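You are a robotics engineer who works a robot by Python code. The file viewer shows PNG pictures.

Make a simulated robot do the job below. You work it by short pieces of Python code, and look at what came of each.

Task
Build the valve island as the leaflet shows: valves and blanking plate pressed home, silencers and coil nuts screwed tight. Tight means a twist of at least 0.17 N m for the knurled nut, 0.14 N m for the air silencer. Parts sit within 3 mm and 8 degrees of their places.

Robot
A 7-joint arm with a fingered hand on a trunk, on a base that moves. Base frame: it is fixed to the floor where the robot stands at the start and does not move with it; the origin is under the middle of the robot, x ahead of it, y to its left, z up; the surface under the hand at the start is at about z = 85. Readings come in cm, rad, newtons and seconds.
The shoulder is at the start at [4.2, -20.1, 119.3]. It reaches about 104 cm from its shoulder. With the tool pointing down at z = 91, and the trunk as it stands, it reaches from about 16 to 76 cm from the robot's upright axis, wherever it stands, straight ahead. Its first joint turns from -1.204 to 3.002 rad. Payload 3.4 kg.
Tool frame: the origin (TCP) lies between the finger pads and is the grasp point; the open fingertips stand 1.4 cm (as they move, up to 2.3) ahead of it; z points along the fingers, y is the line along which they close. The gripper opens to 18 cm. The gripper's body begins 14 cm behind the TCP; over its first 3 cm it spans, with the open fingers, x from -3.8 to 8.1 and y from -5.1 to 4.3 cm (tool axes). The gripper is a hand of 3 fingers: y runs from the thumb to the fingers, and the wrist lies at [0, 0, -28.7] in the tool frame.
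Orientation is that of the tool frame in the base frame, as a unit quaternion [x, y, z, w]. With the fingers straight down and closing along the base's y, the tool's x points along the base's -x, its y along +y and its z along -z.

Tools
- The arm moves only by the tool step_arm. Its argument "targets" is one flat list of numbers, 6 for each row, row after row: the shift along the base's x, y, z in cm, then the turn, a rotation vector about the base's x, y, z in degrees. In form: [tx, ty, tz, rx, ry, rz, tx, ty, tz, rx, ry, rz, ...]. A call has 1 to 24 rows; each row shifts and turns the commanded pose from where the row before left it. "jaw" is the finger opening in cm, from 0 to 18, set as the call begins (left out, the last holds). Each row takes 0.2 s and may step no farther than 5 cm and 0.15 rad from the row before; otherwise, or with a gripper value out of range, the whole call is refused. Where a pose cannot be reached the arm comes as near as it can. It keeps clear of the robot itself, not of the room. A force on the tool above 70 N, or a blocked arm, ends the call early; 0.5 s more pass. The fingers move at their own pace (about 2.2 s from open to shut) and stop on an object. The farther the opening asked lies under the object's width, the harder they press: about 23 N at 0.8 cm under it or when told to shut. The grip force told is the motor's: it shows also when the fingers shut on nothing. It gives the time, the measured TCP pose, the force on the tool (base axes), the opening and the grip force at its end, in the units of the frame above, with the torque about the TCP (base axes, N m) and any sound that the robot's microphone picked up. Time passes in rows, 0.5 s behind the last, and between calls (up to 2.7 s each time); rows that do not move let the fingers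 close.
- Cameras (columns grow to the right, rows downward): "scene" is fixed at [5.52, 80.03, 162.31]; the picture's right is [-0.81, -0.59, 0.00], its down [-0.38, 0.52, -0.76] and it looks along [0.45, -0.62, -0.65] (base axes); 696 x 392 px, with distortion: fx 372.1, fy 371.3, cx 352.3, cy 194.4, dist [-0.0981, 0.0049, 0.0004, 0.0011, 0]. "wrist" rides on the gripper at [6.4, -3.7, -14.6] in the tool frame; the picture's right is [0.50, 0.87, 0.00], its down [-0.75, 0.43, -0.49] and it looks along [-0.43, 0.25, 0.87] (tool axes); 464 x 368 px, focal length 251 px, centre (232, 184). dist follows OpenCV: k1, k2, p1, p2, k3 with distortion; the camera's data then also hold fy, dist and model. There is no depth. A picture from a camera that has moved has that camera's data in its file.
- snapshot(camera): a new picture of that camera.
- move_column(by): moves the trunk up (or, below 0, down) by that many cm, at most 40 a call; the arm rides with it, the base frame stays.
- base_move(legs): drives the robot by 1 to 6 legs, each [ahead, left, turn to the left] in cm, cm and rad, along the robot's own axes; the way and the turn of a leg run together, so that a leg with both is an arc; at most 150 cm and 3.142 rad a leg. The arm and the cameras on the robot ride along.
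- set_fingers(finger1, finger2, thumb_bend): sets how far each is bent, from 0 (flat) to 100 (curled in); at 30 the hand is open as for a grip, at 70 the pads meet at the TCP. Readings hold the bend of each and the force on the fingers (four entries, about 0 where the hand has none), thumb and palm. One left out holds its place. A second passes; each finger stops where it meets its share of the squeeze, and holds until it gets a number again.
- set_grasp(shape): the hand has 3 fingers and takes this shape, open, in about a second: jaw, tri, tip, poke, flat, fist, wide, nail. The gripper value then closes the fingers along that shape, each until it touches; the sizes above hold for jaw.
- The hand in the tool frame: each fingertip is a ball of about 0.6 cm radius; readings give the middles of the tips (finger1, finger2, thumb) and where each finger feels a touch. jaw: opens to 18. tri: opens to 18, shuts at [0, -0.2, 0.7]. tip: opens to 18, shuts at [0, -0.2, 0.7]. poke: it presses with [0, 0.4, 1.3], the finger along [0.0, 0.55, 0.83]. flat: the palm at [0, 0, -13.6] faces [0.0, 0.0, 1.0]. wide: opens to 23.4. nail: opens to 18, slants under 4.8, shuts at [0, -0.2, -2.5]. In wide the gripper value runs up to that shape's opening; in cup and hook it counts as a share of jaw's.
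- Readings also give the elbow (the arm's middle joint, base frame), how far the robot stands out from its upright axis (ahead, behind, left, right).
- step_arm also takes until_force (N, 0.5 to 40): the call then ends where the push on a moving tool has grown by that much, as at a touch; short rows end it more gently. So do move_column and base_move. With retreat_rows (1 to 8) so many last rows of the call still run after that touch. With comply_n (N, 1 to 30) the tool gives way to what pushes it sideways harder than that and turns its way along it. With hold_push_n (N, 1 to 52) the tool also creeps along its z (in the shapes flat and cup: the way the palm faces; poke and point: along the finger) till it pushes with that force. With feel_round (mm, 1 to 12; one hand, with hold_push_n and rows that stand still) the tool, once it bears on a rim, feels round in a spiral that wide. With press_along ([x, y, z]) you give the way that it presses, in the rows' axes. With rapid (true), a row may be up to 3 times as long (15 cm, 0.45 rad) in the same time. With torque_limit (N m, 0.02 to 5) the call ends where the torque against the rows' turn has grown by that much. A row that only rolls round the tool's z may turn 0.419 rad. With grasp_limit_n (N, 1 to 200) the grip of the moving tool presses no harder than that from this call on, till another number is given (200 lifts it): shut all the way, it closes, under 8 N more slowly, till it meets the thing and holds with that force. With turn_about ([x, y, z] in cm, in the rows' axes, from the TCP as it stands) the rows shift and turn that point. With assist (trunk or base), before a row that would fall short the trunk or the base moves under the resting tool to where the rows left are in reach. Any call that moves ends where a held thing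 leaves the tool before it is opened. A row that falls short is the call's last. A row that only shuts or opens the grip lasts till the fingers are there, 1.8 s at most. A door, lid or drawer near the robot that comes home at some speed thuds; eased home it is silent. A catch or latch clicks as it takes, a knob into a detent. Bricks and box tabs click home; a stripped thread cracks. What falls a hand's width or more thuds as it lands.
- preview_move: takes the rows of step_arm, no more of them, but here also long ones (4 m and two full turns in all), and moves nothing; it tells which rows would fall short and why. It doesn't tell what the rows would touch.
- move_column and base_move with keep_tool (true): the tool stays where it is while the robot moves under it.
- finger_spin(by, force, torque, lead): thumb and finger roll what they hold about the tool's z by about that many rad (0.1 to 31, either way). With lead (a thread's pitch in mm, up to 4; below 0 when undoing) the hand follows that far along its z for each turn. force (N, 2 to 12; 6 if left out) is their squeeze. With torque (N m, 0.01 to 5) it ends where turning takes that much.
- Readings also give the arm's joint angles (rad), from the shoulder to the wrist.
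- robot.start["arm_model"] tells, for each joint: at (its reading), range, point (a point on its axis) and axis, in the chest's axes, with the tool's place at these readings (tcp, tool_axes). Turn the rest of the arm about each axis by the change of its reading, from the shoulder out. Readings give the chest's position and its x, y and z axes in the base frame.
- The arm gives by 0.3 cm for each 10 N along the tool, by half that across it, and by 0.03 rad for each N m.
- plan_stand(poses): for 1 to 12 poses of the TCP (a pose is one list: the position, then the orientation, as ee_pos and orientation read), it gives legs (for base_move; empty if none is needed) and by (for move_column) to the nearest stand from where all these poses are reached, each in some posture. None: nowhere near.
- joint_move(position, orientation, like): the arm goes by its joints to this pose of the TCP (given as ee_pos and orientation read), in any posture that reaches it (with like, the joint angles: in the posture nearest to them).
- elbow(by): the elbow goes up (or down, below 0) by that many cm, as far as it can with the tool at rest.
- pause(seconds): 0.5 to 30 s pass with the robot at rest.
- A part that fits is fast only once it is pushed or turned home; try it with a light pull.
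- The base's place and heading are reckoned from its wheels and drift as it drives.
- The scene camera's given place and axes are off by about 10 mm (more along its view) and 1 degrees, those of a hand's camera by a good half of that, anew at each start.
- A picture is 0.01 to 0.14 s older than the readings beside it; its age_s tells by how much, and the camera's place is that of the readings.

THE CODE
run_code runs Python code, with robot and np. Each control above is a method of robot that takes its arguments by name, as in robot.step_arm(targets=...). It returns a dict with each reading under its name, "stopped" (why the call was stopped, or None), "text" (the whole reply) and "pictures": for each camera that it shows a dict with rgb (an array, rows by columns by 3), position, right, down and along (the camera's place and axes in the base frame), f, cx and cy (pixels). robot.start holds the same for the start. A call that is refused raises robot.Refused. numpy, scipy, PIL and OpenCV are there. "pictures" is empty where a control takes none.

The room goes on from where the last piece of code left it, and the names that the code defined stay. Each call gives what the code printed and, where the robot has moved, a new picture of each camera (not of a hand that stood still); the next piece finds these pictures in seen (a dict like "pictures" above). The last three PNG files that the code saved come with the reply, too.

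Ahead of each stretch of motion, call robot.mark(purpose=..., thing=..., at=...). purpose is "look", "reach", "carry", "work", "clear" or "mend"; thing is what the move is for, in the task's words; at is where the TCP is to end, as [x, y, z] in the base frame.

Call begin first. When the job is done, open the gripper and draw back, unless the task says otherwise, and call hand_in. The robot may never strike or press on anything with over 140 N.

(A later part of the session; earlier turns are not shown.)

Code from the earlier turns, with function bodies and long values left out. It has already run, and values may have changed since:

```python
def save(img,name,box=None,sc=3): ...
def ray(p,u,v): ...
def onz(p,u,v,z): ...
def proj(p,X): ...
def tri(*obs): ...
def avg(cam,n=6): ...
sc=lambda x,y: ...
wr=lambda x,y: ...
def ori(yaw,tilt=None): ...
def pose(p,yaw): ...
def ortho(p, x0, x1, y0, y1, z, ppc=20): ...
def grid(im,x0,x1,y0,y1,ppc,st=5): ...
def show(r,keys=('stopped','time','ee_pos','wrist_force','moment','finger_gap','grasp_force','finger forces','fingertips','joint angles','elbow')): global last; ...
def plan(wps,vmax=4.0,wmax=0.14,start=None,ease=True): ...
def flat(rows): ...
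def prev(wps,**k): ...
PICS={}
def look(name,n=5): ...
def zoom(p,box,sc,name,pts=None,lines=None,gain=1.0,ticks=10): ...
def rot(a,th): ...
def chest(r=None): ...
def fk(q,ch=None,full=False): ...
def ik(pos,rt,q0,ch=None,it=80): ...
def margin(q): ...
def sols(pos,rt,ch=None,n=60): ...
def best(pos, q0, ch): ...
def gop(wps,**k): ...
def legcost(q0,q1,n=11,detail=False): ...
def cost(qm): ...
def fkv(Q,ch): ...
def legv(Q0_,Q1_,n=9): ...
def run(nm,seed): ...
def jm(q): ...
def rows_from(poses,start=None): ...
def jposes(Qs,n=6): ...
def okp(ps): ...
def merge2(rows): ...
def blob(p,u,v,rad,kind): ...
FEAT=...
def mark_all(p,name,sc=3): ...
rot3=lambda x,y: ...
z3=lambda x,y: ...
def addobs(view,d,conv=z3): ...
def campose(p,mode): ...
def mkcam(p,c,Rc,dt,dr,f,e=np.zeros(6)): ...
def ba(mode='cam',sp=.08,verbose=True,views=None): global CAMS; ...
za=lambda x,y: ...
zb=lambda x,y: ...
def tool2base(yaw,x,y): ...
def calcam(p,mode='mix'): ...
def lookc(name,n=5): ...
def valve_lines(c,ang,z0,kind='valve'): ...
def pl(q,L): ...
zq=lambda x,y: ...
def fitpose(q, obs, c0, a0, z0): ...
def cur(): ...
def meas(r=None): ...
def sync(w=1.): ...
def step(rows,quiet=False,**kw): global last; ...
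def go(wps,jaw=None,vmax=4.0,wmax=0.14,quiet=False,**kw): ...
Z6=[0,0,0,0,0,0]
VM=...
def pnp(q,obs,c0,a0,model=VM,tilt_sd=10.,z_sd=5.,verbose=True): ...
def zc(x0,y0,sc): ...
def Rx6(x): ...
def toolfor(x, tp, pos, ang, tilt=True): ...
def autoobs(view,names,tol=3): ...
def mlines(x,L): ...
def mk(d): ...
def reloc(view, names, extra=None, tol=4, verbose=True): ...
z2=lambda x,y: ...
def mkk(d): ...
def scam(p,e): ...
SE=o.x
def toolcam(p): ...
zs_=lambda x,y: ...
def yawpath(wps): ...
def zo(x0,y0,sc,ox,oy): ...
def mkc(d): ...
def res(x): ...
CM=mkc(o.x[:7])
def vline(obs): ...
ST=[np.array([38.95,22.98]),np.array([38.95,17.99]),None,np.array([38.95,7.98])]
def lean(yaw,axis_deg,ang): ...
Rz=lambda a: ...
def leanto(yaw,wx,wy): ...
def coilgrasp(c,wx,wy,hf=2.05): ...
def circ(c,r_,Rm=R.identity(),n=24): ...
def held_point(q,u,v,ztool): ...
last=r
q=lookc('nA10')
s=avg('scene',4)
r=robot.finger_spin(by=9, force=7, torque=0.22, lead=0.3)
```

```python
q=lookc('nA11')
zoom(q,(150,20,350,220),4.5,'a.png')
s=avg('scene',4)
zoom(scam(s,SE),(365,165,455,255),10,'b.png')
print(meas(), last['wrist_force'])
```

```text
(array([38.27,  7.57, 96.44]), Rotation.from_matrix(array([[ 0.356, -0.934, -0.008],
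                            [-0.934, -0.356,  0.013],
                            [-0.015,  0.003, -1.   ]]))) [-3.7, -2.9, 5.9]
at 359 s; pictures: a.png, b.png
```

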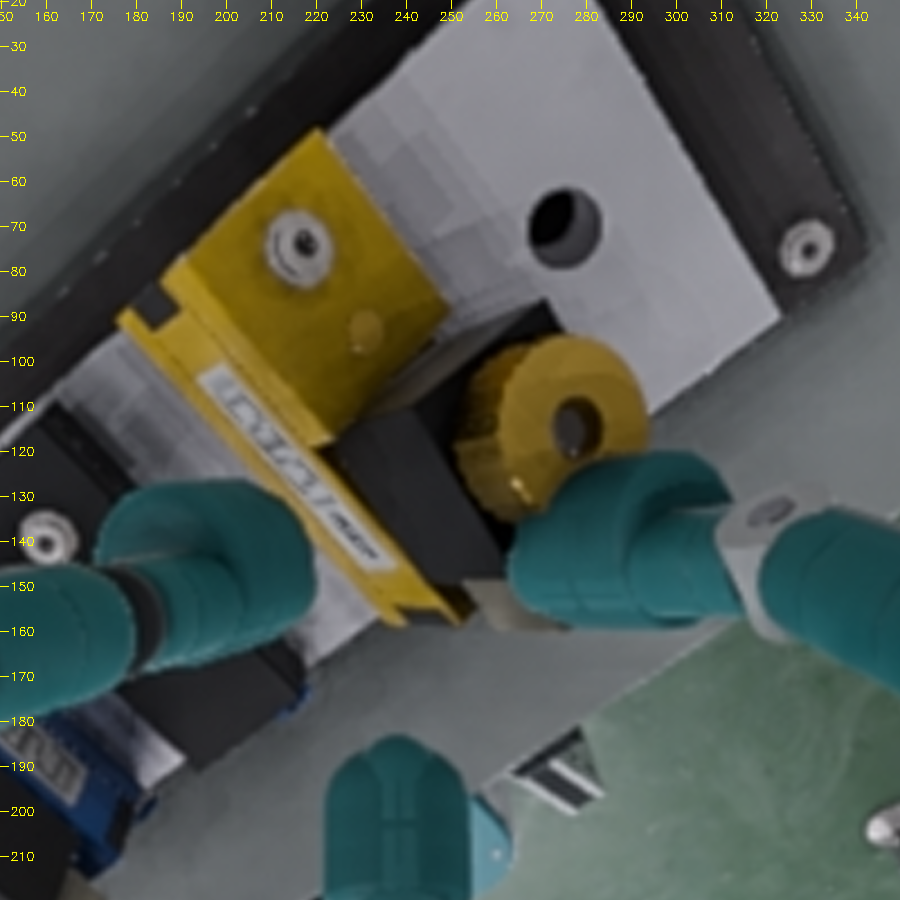

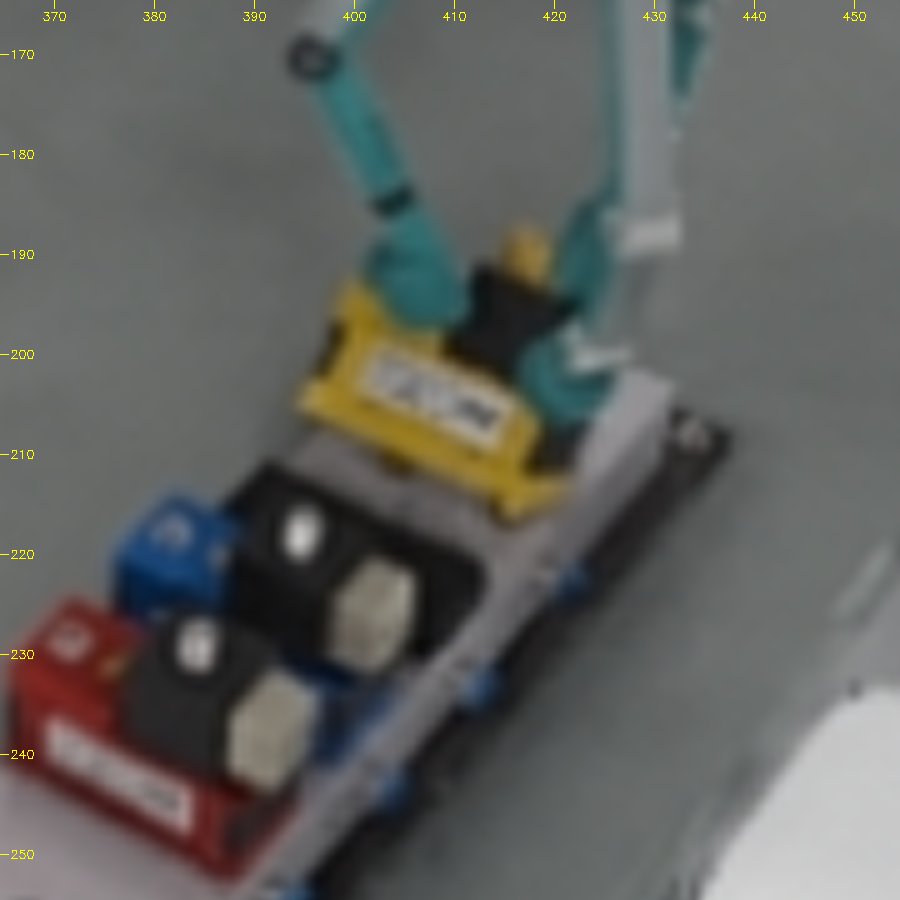

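```python
print({k:np.round(v,2).tolist() for k,v in VM.items()}); print({k:np.round(v,2).tolist() for k,v in CM.items()}); print(ST)
print({k:np.round(v[0],2).tolist() for k,v in FEAT.items()})
zoom(CAMS['y3'],(120,40,360,240),4,'a.png'); zoom(CAMS['y1'],(120,40,360,240),4,'b.png'); zoom(CAMS['y2'],(120,40,360,240),4,'c.png')
```

```text
{'btn': [-2.69, 0.0, 3.87], 'led': [-1.18, 0.0, 3.91], 'stem': [1.21, 0.0, 6.71], 'f+': [3.66, 1.47, 2.84], 'f-': [3.66, -1.47, 2.84], 'b+': [-0.41, 1.46, 3.81], 'b-': [-0.41, -1.46, 3.81], 'r+': [-3.66, 1.46, 3.81], 'r-': [-3.66, -1.46, 3.81], 'rb-': [-3.66, -1.47, 0.0], 'rb+': [-3.66, 1.47, 0.0], 'fb+': [3.66, 1.47, 0.0], 'fb-': [3.66, -1.47, 0.0]}
{'r-': [-1.43, -1.36, 2.89], 'r+': [-1.43, 1.36, 2.89], 'f-': [1.48, -1.36, 2.89], 'f+': [1.48, 1.36, 2.89], 'hole': [0.0, 0.0, 2.89], 'rb-': [-1.43, -1.36, 0.0], 'rb+': [-1.43, 1.36, 0.0], 'fb+': [1.48, 1.36, 0.0], 'fb-': [1.48, -1.36, 0.0], 'c-': [2.87, -0.98, 2.49], 'c+': [2.87, 0.98, 2.49]}
[array([38.95, 22.98]), array([39.  , 17.98]), None, array([38.93,  8.03])]
{'r_btn': [60.18, 24.69, 89.21], 'r_led': [59.34, 25.92, 89.25], 'c1': [60.53, 19.22, 88.17], 'b_btn': [57.58, 41.33, 89.25], 'b_led': [59.02, 40.88, 89.26], 'k_btn': [52.46, 48.67, 86.91], 'sm_h1': [43.97, 40.48, 86.96], 'sm_h2': [38.38, 40.49, 86.96], 'sm_s1': [46.69, 42.48, 85.69], 'sm_s2': [46.71, 38.47, 85.68], 'holeL': [40.14, 28.7, 88.73], 'm_s1': [36.16, 32.49, 85.87], 'sp1b': [41.35, 23.0, 89.16], 'sp2b': [41.32, 17.99, 89.14], 'sp1a': [37.77, 22.9, 89.28], 'sp2a': [37.81, 18.04, 89.2], 'sp3a': [37.74, 13.0, 89.15], 'sp3b': [41.34, 13.0, 89.17], 'nutA': [36.4, -17.5, 86.0], 'nutB': [68.79, -15.69, 86.09], 'nutC': [63.18, -18.45, 86.06], 'holeR': [40.12, 2.28, 88.72], 'm_s2': [44.17, 32.53, 85.88], 'm_s3': [44.16, -1.55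, 85.82], 'm_s4': [35.2, -2.4, 85.0], 'sp4b': [41.34, 7.98, 89.17], 'sp4a': [37.73, 7.96, 89.14], 'lBL': [70.34, 38.34, 85.86], 'lBR': [70.41, -3.59, 85.69], 'lX1': [77.31, 10.71, 97.73], 'lX2': [77.3, 24.17, 97.7], 'r_stem': [57.99, 27.9, 91.92], 'cLB': [43.96, 30.98, 88.75], 'cLF': [36.41, 30.96, 88.81], 'cRB': [43.9, -0.07, 88.65], 'sm_s3': [35.6, 38.3, 85.9], 'cRF': [36.31, -0.07, 88.75], 'R_btn': [42.84, 22.99, 92.83], 'R_led': [41.34, 22.99, 92.85], 'R_stem': [38.95, 22.98, 95.66], 'K_btn': [42.14, 12.99, 90.44], 'B_stem': [38.99, 17.99, 95.66], 'B_btn': [42.88, 17.99, 92.82], 'Y_btn': [42.83, 8.03, 92.83]}
at 359 s; pictures: a.png, b.png, c.png
```

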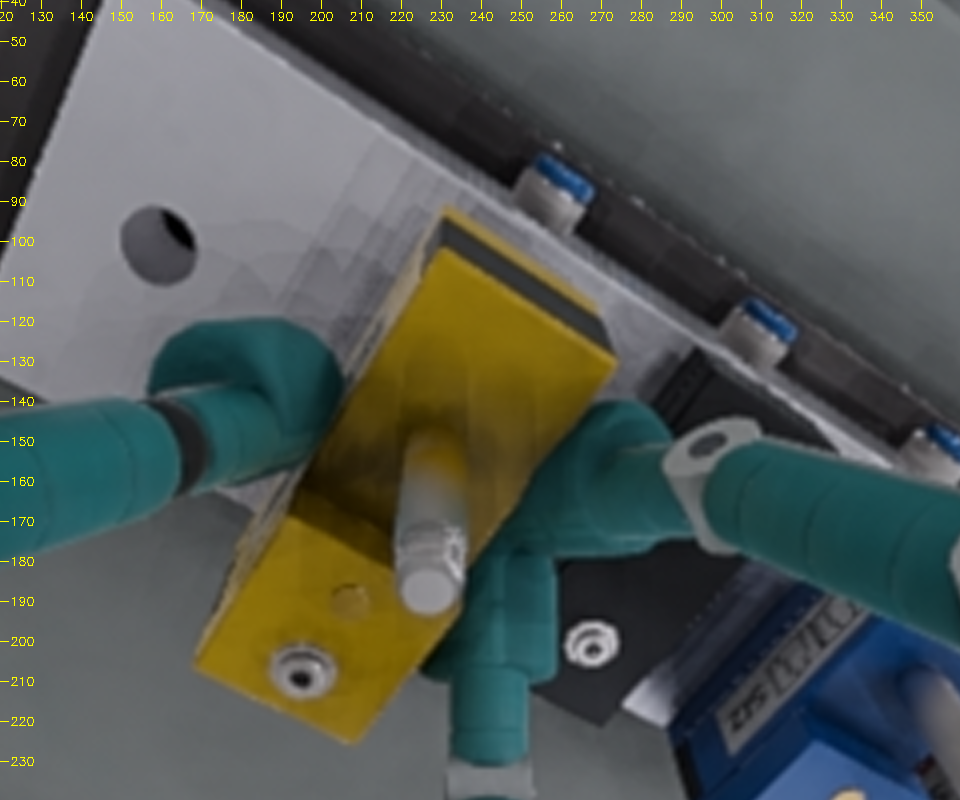

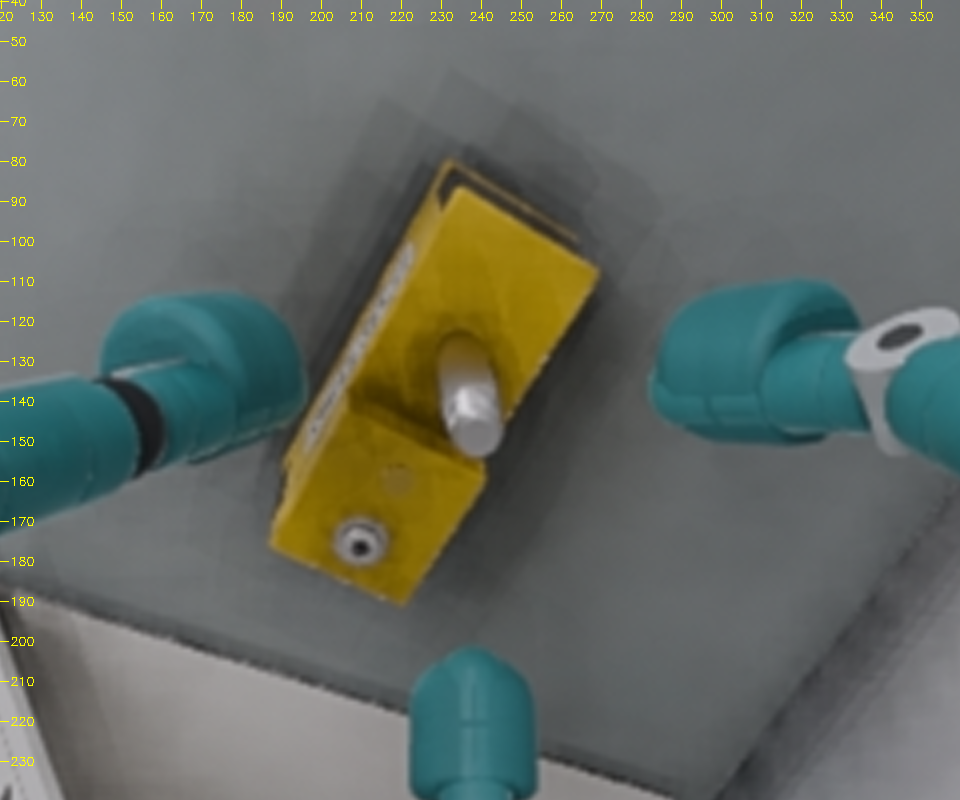

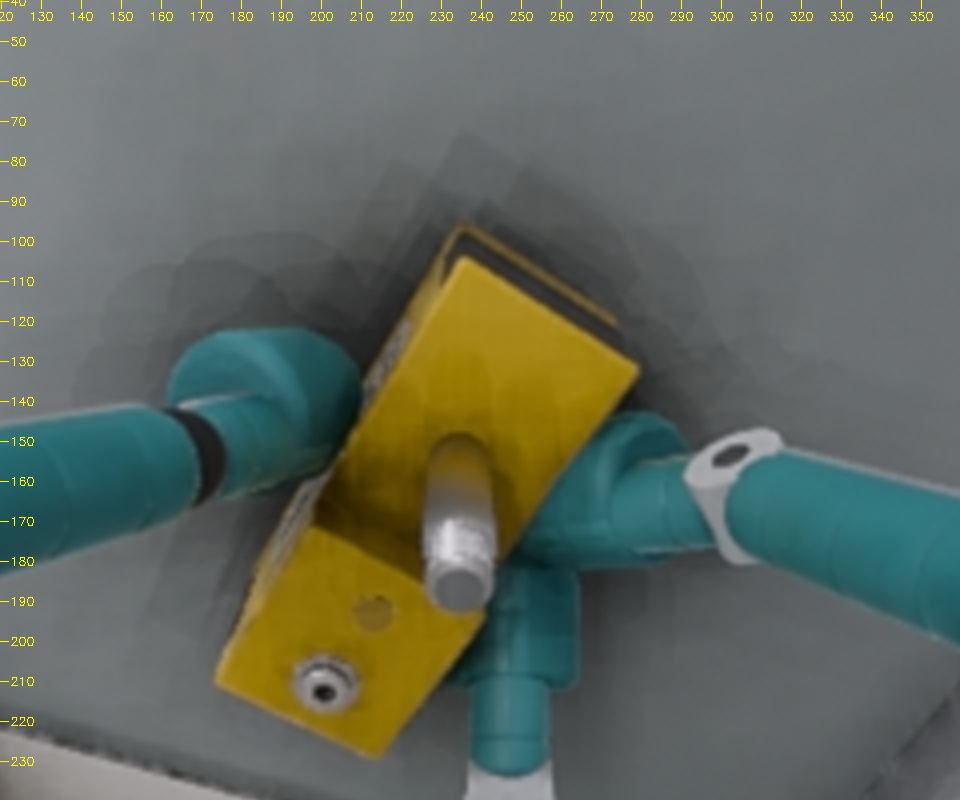

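```python
z_=zc(150,20,4.5)
q=reloc('nA11',['holeR','m_s3','K_btn'],extra={'cRB':z_(598,-5) if False else (273.5,4.0),'cRF':z_(781,316)}) if False else reloc('nA11',['holeR','m_s3','K_btn'],extra={'cRF':z_(781,316)},tol=8)
VM2=dict(VM); VM2['nut']=[1.21,0,6.85]
obs={'btn':z_(301,246),'led':z_(366,331),'r+':z_(319,128),'r-':z_(186,258),'b+':z_(450,308),'b-':z_(331,440),'rb-':z_(117,317),'fb-':z_(397,626),'f-':z_(463,624),'nut':z_(575,425)}
x=pnp(q,obs,[40.14,8,89.4],180,model=VM2,tilt_sd=60.)
Rv=Rx6(x)
for k in ['rb-','rb+','fb-','fb+','nut','btn']: print(k,(Rv.apply(VM2[k])+x[:3]).round(2))
tp=meas()
print('tips',[(tp[1].apply(t)+tp[0]).round(2) for t in last['fingertips']])
print('touch',tp[1].apply([2.32,1.3,1.54])+tp[0], 'in valve',Rv.inv().apply(tp[1].apply([2.32,1.3,1.54])+tp[0]-x[:3]))
print('tip1 in valve',Rv.inv().apply(tp[1].apply(last['fingertips'][0])+tp[0]-x[:3]))
print('holes',Rv.apply([[-1.2,0,0],[2.4,0,0]])+x[:3])
```

```text
reloc [0.007 0.082 0.085] [ 0.037 -0.025  0.123] {'holeR': [0.1, 0.3], 'm_s3': [-5.7, -0.4], 'K_btn': [0.2, -0.1], 'cRF': [0.5, 0.2]}
pnp [ 40.445   7.764  89.941 180.622  34.184   0.889] res [-0.5  0.3  0.  -0.2 -0.2 -0.1 -0.6 -0.   1.1  0.3  0.8 -0.8  0.4  0.6 -1.3 -0.6  0.5  0.5 -0.3  0.1]
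rb- [44.1   9.03 90.74]
rb+ [44.11  6.59 89.08]
fb- [36.78  8.93 90.8 ]
fb+ [36.79  6.5  89.14]
nut [39.34  3.9  95.62]
btn [43.19  5.62 93.12]
tips [array([37.88,  5.  , 95.59]), array([36.69,  9.05, 95.67]), array([40.21,  8.27, 95.8 ])]
touch [37.869  4.959 94.869] in valve [ 2.655 -0.466  5.614]
tip1 in valve [ 2.654 -0.908  6.185]
holes [[41.645  7.78  89.931]
 [38.045  7.731 89.962]]
at 359 s; pictures: none, as the robot has not moved
```

```python
for i,n in enumerate(['k3','red7','b4']):
    q=CAMS[n] if n in CAMS else calcam(PICS[n])
    c=proj(q,np.array([[40.1,8,88.9]]))[0]; print(n,c)
    zoom(q,(c[0]-70,c[1]-60,c[0]+70,c[1]+60),6,'abc'[i]+'.png',gain=1.2)
```

```text
k3 [285.439 178.364]
red7 [364.457 222.356]
b4 [112.985  64.453]
at 359 s; pictures: a.png, b.png, c.png
```

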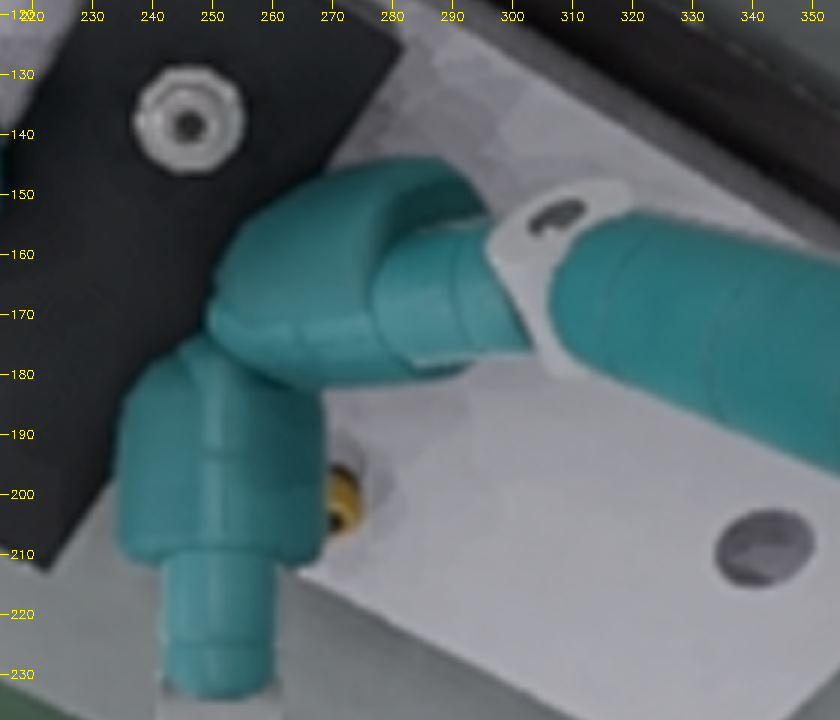

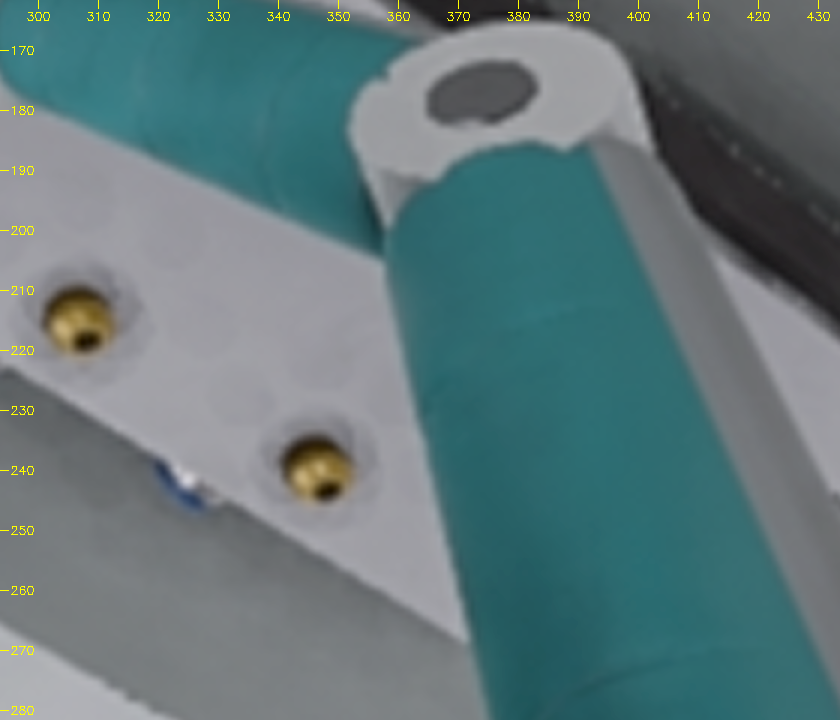

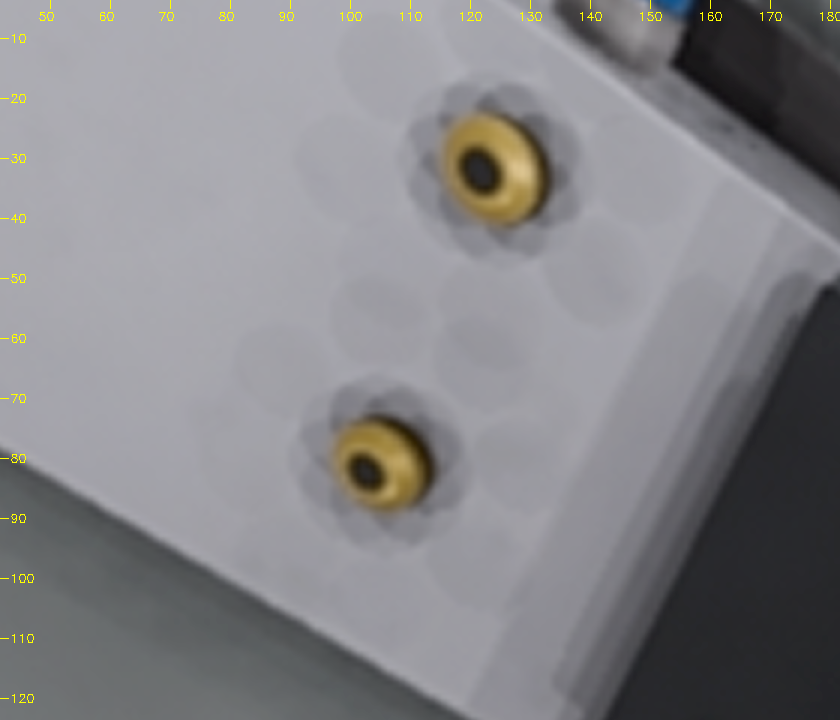

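```python
PIV=np.array([6.56,88.85]); T0=np.array([5.0,95.59])
def rot2(v,a): a=np.radians(a); return np.array([v[0]*np.cos(a)+v[1]*np.sin(a),-v[0]*np.sin(a)+v[1]*np.cos(a)])
pv=rot2(T0-PIV,34.2); print(pv)
def arc(th): return PIV+rot2(pv+[-0.3*np.radians(th),0],th-34.2)
for th in [0,5,10,15,20,25,30,34.2]: print(th,arc(th).round(2))
robot.mark(purpose="mend", thing="yellow valve", at=[38.27,8.7,96.6])
rows=[[0,*(arc(b)-arc(a)),0,0,0] for a,b in zip(np.arange(0,8,1.),np.arange(1,9,1.))]
rows[0][2]-=0.03
r=step(rows+[Z6]*2)
```

```text
[2.498 6.451]
0 [ 5.   95.59]
5 [ 5.57 95.69]
10 [ 6.15 95.74]
15 [ 6.72 95.74]
20 [ 7.3  95.69]
25 [ 7.87 95.6 ]
30 [ 8.42 95.46]
34.2 [ 8.88 95.3 ]
{'stopped': None, 'time': 361.4, 'ee_pos': [38.34, 8.58, 96.77], 'wrist_force': [-6.1, -4.5, 13.9], 'moment': [-0.4, 0.07, -0.17], 'finger_gap': 2.98, 'grasp_force': 0.1, 'finger forces': [18.1, 0.0, 0.0, 0.0, 0.0, 0.0], 'fingertips': [[1.75, 0.98, 0.65], [-1.93, 0.95, 0.8], [0.05, -2.06, 0.63]], 'joint angles': [0.693, 1.372, -0.319, 2.372, -1.456, 1.908, 0.552], 'elbow': [20.72, -19.38, 113.82]} yaw/tilt [110.78   0.38   0.26]
   mean force : [-6.21, -4.85, 13.31]
   touch : [[2.27, 1.09, 1.03], None, None]
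   joints allow a turn about the tool's z of : [2.443, -3.491]
   est [38.284  8.504 96.588] dev [0.07  0.094 0.227]
at 361 s; pictures: scene, wrist
```

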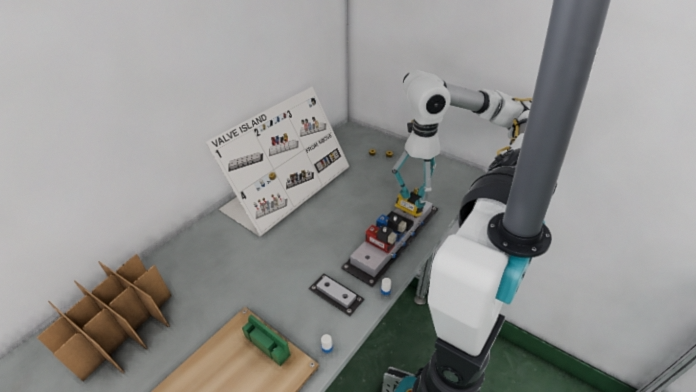

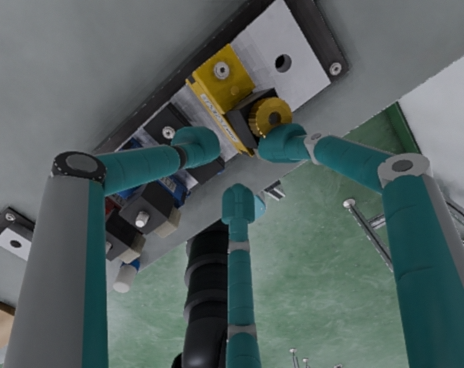

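```python
q=lookc('nA12')
zoom(q,(150,10,350,210),4.5,'a.png',gain=1.3)
```

```text
at 361 s; pictures: a.png
```

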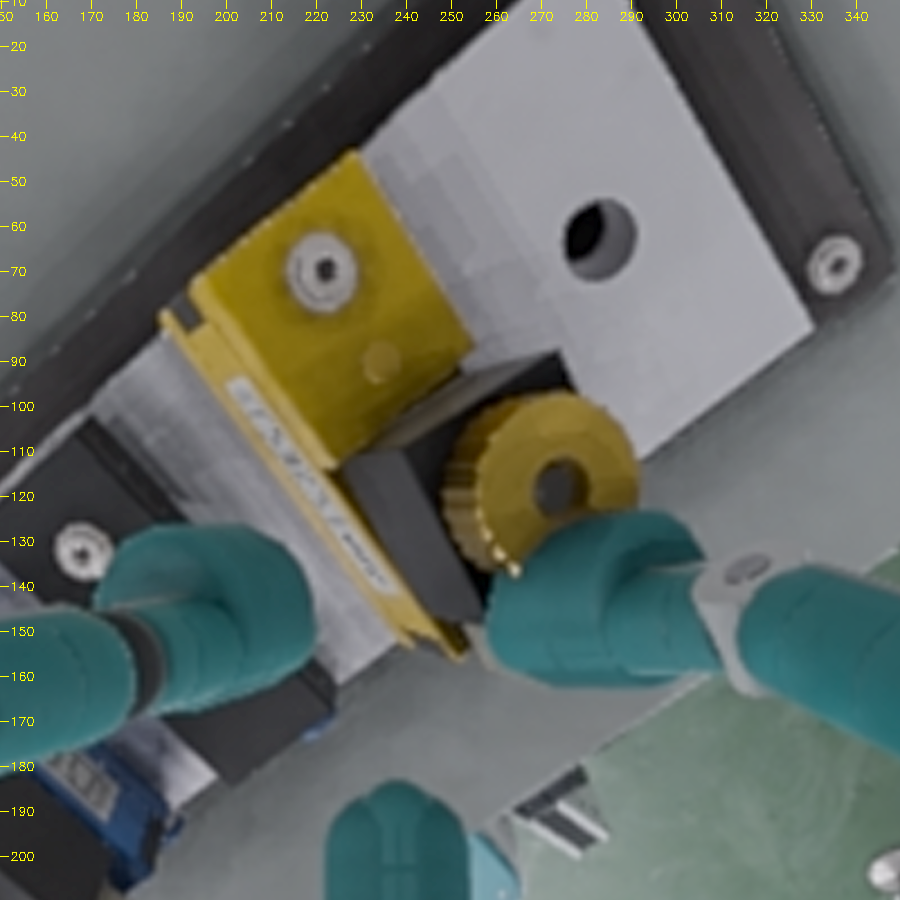

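```python
z_=zc(150,10,4.5)
q=reloc('nA12',['holeR','K_btn'],extra={'cRF':z_(815,328)},tol=8)
obs={'btn':z_(323,271),'led':z_(380,361),'r+':z_(356,149),'r-':z_(203,276),'b+':z_(474,347),'b-':z_(333,470),'rb-':z_(160,315),'fb-':z_(405,645),'f-':z_(461,659),'nut':z_(560,487)}
x=pnp(q,obs,[40.14,8,89.4],180,model=VM2,tilt_sd=60.)
Rv=Rx6(x)
for k in ['rb-','rb+','fb-','fb+','nut','btn']: print(k,(Rv.apply(VM2[k])+x[:3]).round(2))
tp=meas()
print('tips',[(tp[1].apply(t)+tp[0]).round(2) for t in last['fingertips']])
t=last['touch'][0]
print('touch',tp[1].apply(t)+tp[0], 'in valve',Rv.inv().apply(tp[1].apply(t)+tp[0]-x[:3]))
print('tip1 in valve',Rv.inv().apply(tp[1].apply(last['fingertips'][0])+tp[0]-x[:3]))
print('holes',Rv.apply([[-1.2,0,0],[2.4,0,0]])+x[:3])
```

```text
reloc [0.002 0.114 0.149] [0.034 0.014 0.022] {'holeR': [-0.2, 0.3], 'K_btn': [-0.1, 0.0], 'cRF': [0.3, -0.2]}
pnp [ 40.439   7.835  89.904 176.053  24.478   0.751] res [-0.5  0.2  0.4 -0.  -0.2  0.3 -0.5 -0.2  1.1 -0.2  1.  -1.1 -0.2  0.6 -0.4 -0.4 -0.2  0.5 -0.4  0.3]
rb- [44.2   8.95 90.36]
rb+ [43.98  6.28 89.15]
fb- [36.89  9.39 90.66]
fb+ [36.68  6.72 89.45]
nut [39.32  5.07 96.19]
btn [43.17  6.07 93.32]
tips [array([38.04,  6.6 , 96.11]), array([36.76, 10.05, 95.99]), array([40.28,  9.27, 96.13])]
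touch [38.119  6.076 95.73 ] in valve [ 2.448 -0.639  6.001]
tip1 in valve [ 2.574 -1.267  6.132]
holes [[41.635  7.763 89.855]
 [38.045  7.979 90.003]]
at 361 s; pictures: none, as the robot has not moved
```

```python
robot.mark(purpose="mend", thing="yellow valve", at=[38.25,9.6,97.0])
r=step([[-0.01,0.125,0.045,0,0,0]]*8+[Z6]*2)
q=lookc('nA13')
zoom(q,(150,10,350,210),4.5,'a.png',gain=1.3)
```

```text
{'stopped': None, 'time': 364.0, 'ee_pos': [38.4, 9.81, 97.05], 'wrist_force': [-3.6, -0.6, 10.1], 'moment': [-0.2, 0.07, -0.1], 'finger_gap': 2.94, 'grasp_force': 0.0, 'finger forces': [13.2, 0.0, 0.1, 0.0, 0.1, 0.0], 'fingertips': [[1.75, 0.98, 0.65], [-1.93, 0.95, 0.8], [0.05, -2.06, 0.63]], 'joint angles': [0.773, 1.335, -0.393, 2.379, -1.45, 1.922, 0.593], 'elbow': [22.32, -19.1, 113.44]} yaw/tilt [110.93   0.47   0.74]
   mean force : [-4.38, -0.48, 10.14]
   touch : [[1.94, 1.05, 1.3], None, None]
   joints allow a turn about the tool's z of : [2.443, -3.491]
   est [38.243  9.566 96.969] dev [0.196 0.306 0.102]
at 364 s; pictures: scene, wrist, a.png
```

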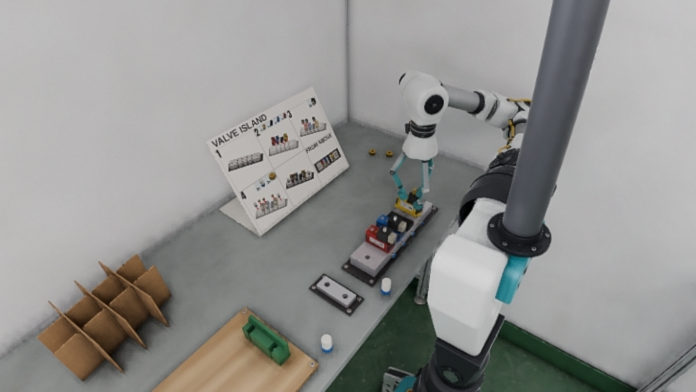

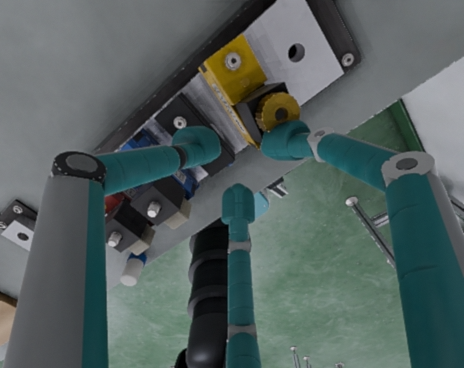

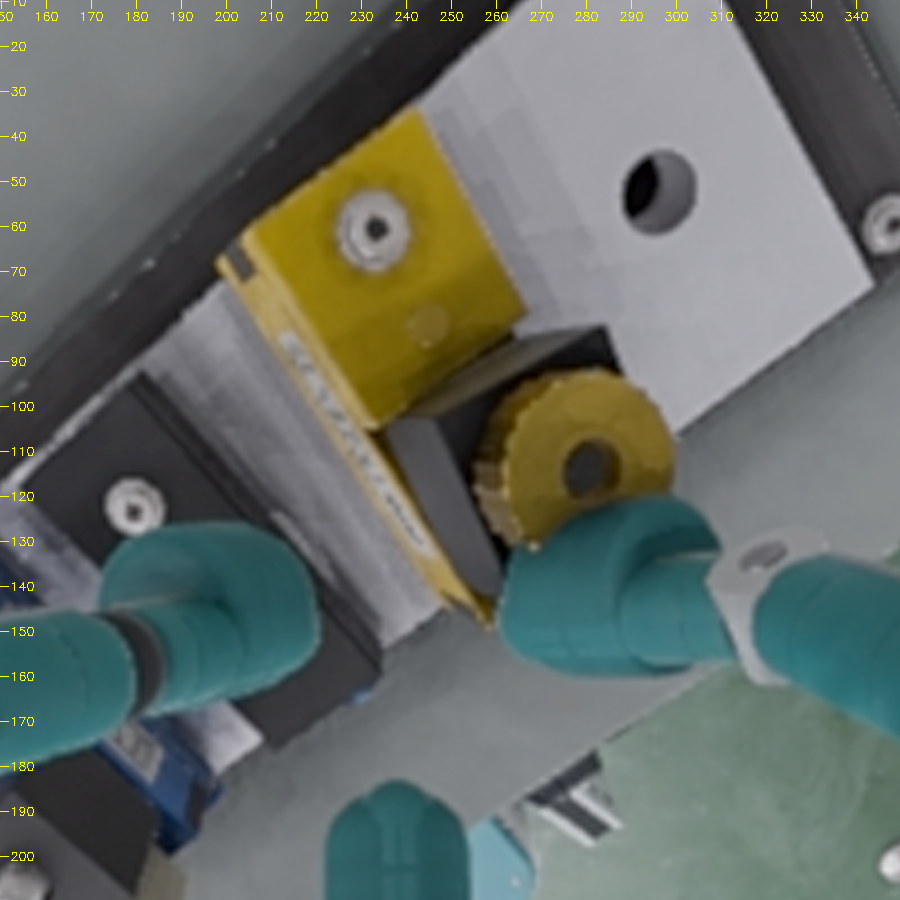

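```python
z_=zc(150,10,4.5)
q=reloc('nA13',['holeR','K_btn'],extra={'cRF':z_(875,286)},tol=8)
obs={'btn':z_(374,229),'led':z_(428,327),'r+':z_(416,107),'r-':z_(250,228),'b+':z_(528,313),'b-':z_(377,430),'rb-':z_(216,262),'f-':z_(492,630),'nut':z_(591,468)}
x=pnp(q,obs,[40.14,8,89.4],180,model=VM2,tilt_sd=60.)
def rep(x):
    Rv=Rx6(x)
    for k in ['rb-','rb+','fb-','fb+','nut','btn']: print(k,(Rv.apply(VM2[k])+x[:3]).round(2))
    tp=meas()
    print('tips',[(tp[1].apply(t)+tp[0]).round(2) for t in last['fingertips']])
    t=last['touch'][0]
    print('touch',tp[1].apply(t)+tp[0], 'in valve',Rv.inv().apply(tp[1].apply(t)+tp[0]-x[:3]))
    print('tip1 in valve',Rv.inv().apply(tp[1].apply(last['fingertips'][0])+tp[0]-x[:3]))
    print('holes',Rv.apply([[-1.2,0,0],[2.4,0,0]])+x[:3])
rep(x)
```

```text
reloc [0.02  0.091 0.113] [ 0.047 -0.018  0.076] {'holeR': [0.1, -0.1], 'K_btn': [-0.1, 0.4], 'cRF': [-0.1, -0.2]}
pnp [ 40.48    7.904  89.908 174.035  19.02    0.696] res [-0.4  0.4  0.1 -0.6 -0.  -0.2  0.2  0.2  0.4  0.1  0.1 -0.5 -0.1  0.3 -0.3  0.  -0.1  0.3]
rb- [44.28  8.94 90.22]
rb+ [43.96  6.17 89.26]
fb- [37.    9.64 90.55]
fb+ [36.68  6.87 89.6 ]
nut [39.36  5.79 96.44]
btn [43.2   6.38 93.45]
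tips [array([38.1 ,  7.83, 96.38]), array([36.82, 11.28, 96.28]), array([40.34, 10.51, 96.41])]
touch [38.102  7.64  95.724] in valve [ 2.606 -1.378  5.556]
tip1 in valve [ 2.651 -1.771  6.11 ]
holes [[41.674  7.788 89.853]
 [38.094  8.135 90.018]]
at 364 s; pictures: none, as the robot has not moved
```

```python
robot.mark(purpose="mend", thing="yellow valve", at=[38.2,11.2,97.0])
r=step([[-0.05,0.2,0.02,0,0,0]]+[[-0.04,0.3,0.0,0,0,0]]*4+[Z6]*2)
q=lookc('nA14')
zoom(q,(170,0,370,200),4.5,'a.png',gain=1.3)
```

```text
{'stopped': None, 'time': 365.8, 'ee_pos': [38.23, 11.16, 96.99], 'wrist_force': [-2.6, 0.4, 6.6], 'moment': [-0.21, 0.0, -0.05], 'finger_gap': 2.91, 'grasp_force': 0.1, 'finger forces': [7.0, 0.0, 0.0, 0.0, 0.1, 0.1], 'fingertips': [[1.76, 0.96, 0.64], [-1.93, 0.95, 0.8], [0.05, -2.06, 0.63]], 'joint angles': [0.932, 1.306, -0.536, 2.396, -1.429, 1.92, 0.661], 'elbow': [24.04, -18.7, 113.4]} yaw/tilt [110.93   0.4    0.83]
   mean force : [-2.88, 0.76, 7.03]
   touch : [[2.39, 0.92, 0.73], None, None]
   joints allow a turn about the tool's z of : [2.269, -3.665]
   est [38.073 11.004 96.989] dev [0.197 0.194 0.001]
at 366 s; pictures: scene, wrist, a.png
```

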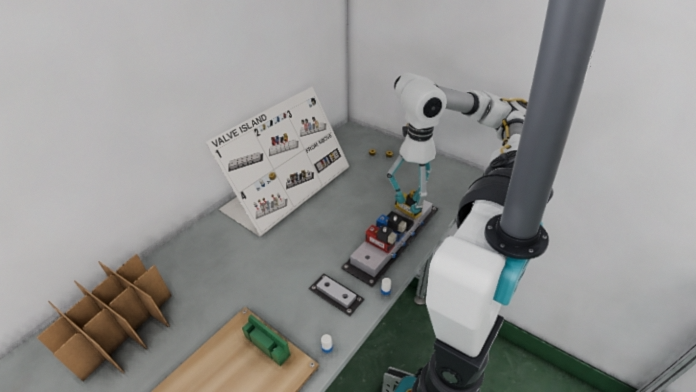

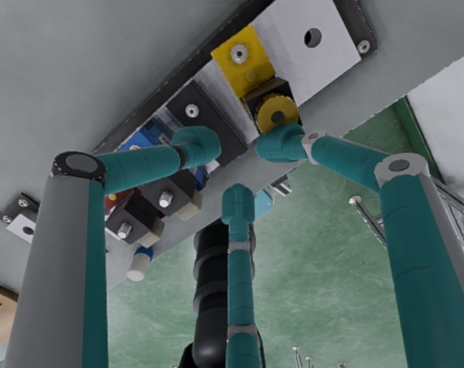

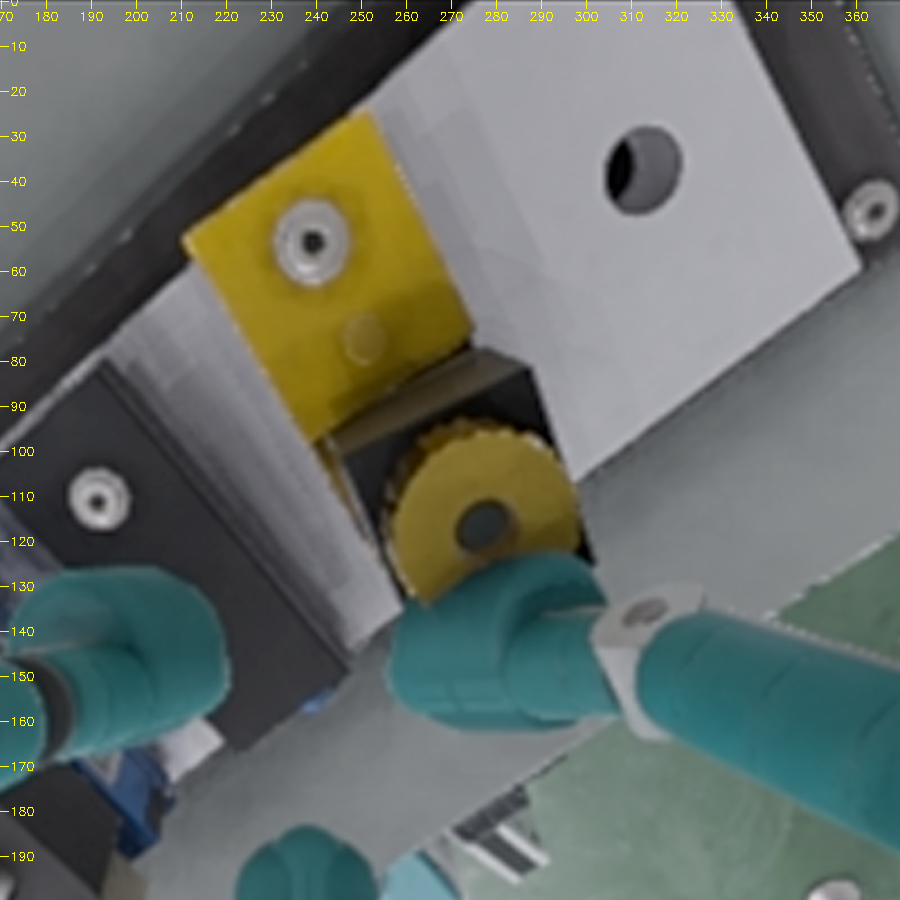

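```python
z_=zc(170,0,4.5)
q=reloc('nA14',['holeR','K_btn'],extra={'cRF':z_(862,267)},tol=8)
obs={'btn':z_(313,242),'led':z_(364,338),'r+':z_(368,108),'r-':z_(183,238),'b+':z_(476,328),'b-':z_(311,445),'nut':z_(486,528)}
x=pnp(q,obs,[40.14,8,89.4],180,model=VM2,tilt_sd=60.)
rep(x)
s=avg('scene',4)
zoom(scam(s,SE),(365,165,455,255),10,'b.png')
```

```text
reloc [0.069 0.129 0.039] [ 0.036 -0.015  0.018] {'holeR': [-0.2, 0.0], 'K_btn': [-0.0, 0.0], 'cRF': [0.2, -0.1]}
pnp [ 40.532   7.895  89.777 173.307   4.136  -0.471] res [-0.3 -0.1  0.4  0.5 -0.5 -0.3  0.6  0.1  0.3  0.3 -0.6 -0.5  0.1 -0. ]
rb- [44.34  8.93 89.88]
rb+ [44.    6.01 89.67]
fb- [37.07  9.78 89.89]
fb+ [36.72  6.86 89.67]
nut [39.27  7.54 96.61]
btn [43.17  7.3  93.64]
tips [array([37.96,  9.18, 96.32]), array([36.65, 12.63, 96.22]), array([40.17, 11.86, 96.36])]
touch [38.219  8.61  96.223] in valve [ 2.381 -0.907  6.396]
tip1 in valve [ 2.708 -1.451  6.457]
holes [[41.724  7.755 89.777]
 [38.148  8.175 89.778]]
at 366 s; pictures: b.png
```

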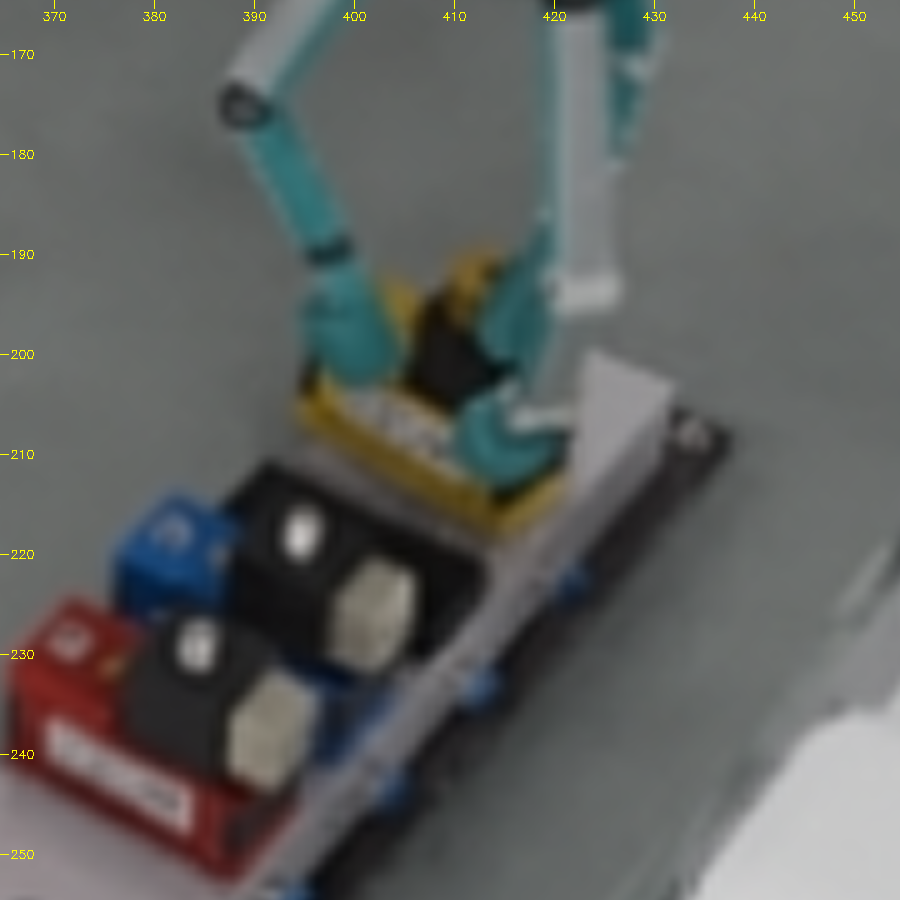

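```python
robot.mark(purpose="mend", thing="yellow valve", at=[38.2,12.3,96.9])
r=robot.set_fingers(finger2=59,thumb_bend=57); show(r)
r=step([[-0.02,0.15,-0.01,0,0,0]]+[[-0.02,0.25,-0.025,0,0,0]]*4+[Z6]*2)
q=lookc('nA15')
zoom(q,(170,0,370,200),4.5,'a.png',gain=1.3)
```

```text
{'stopped': None, 'time': 367.1, 'ee_pos': [38.37, 11.16, 96.74], 'wrist_force': [0.7, -0.2, -0.6], 'moment': [-0.01, -0.01, 0.01], 'finger_gap': 3.56, 'grasp_force': 0.0, 'finger forces': [0.1, 0.0, 0.1, 0.0, 0.1, 0.1], 'fingertips': [[2.03, 0.82, 0.84], [-2.76, 1.47, 0.85], [0.06, -3.77, 0.68]], 'joint angles': [0.922, 1.314, -0.536, 2.398, -1.433, 1.906, 0.653], 'elbow': [23.79, -18.6, 113.26]} yaw/tilt [111.18   0.46   1.15]
   mean force : [-0.84, 0.08, 2.3]
{'stopped': None, 'time': 368.9, 'ee_pos': [38.31, 12.46, 96.59], 'wrist_force': [-0.5, -0.6, 0.4], 'moment': [-0.01, -0.01, 0.03], 'finger_gap': 3.54, 'grasp_force': 0.0, 'finger forces': [0.0, 0.1, 0.0, 0.0, 0.1, 0.1], 'fingertips': [[2.03, 0.82, 0.84], [-2.76, 1.47, 0.85], [0.06, -3.77, 0.68]], 'joint angles': [0.988, 1.279, -0.611, 2.41, -1.436, 1.906, 0.702], 'elbow': [25.11, -18.3, 113.16]} yaw/tilt [111.18   0.46   1.15]
   mean force : [-0.02, 0.33, 0.4]
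   joints allow a turn about the tool's z of : [2.269, -3.665]
   est [38.04  12.216 96.821] dev [ 0.337  0.306 -0.289]
at 369 s; pictures: scene, wrist, a.png
```

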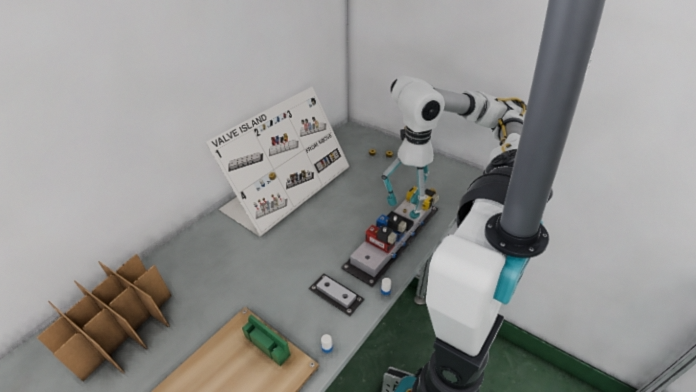

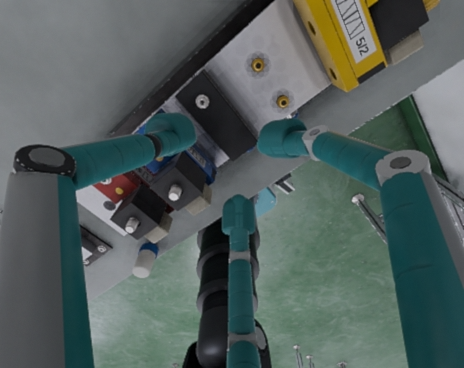

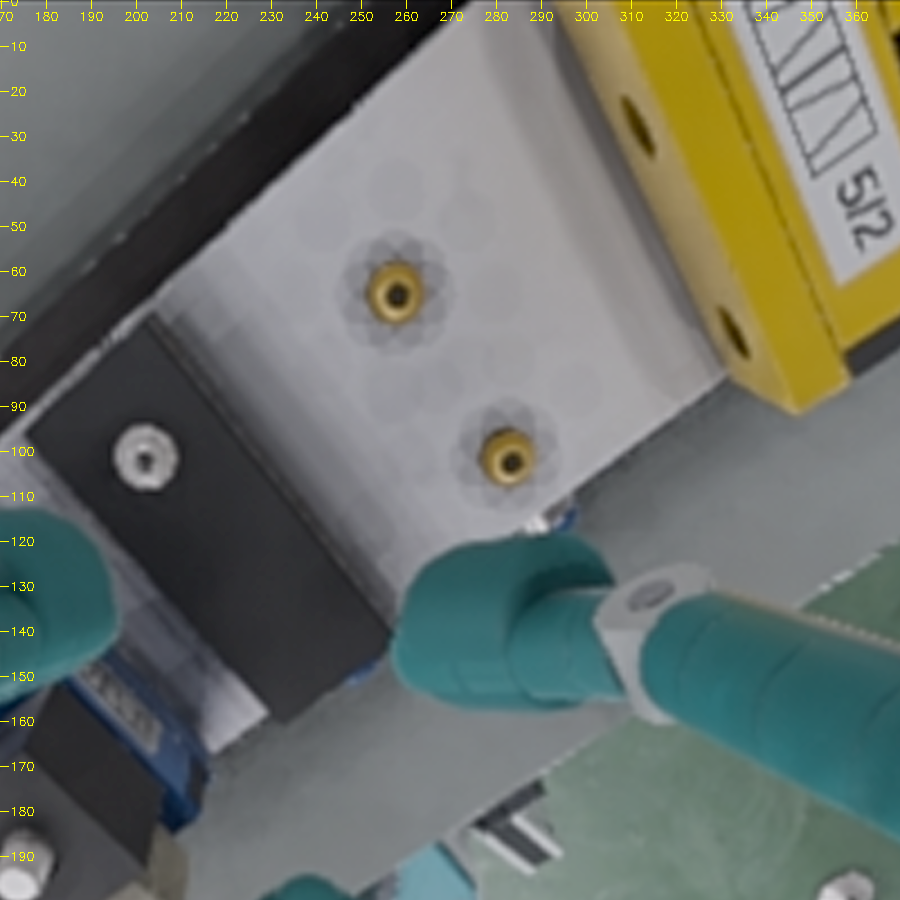

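```python
zoom(q,(264,0,464,150),4.5,'a.png',gain=1.3)
s=avg('scene',6); sq=scam(s,SE)
zoom(sq,(385,165,465,245),11,'b.png',gain=1.2)
```

```text
at 369 s; pictures: a.png, b.png
```

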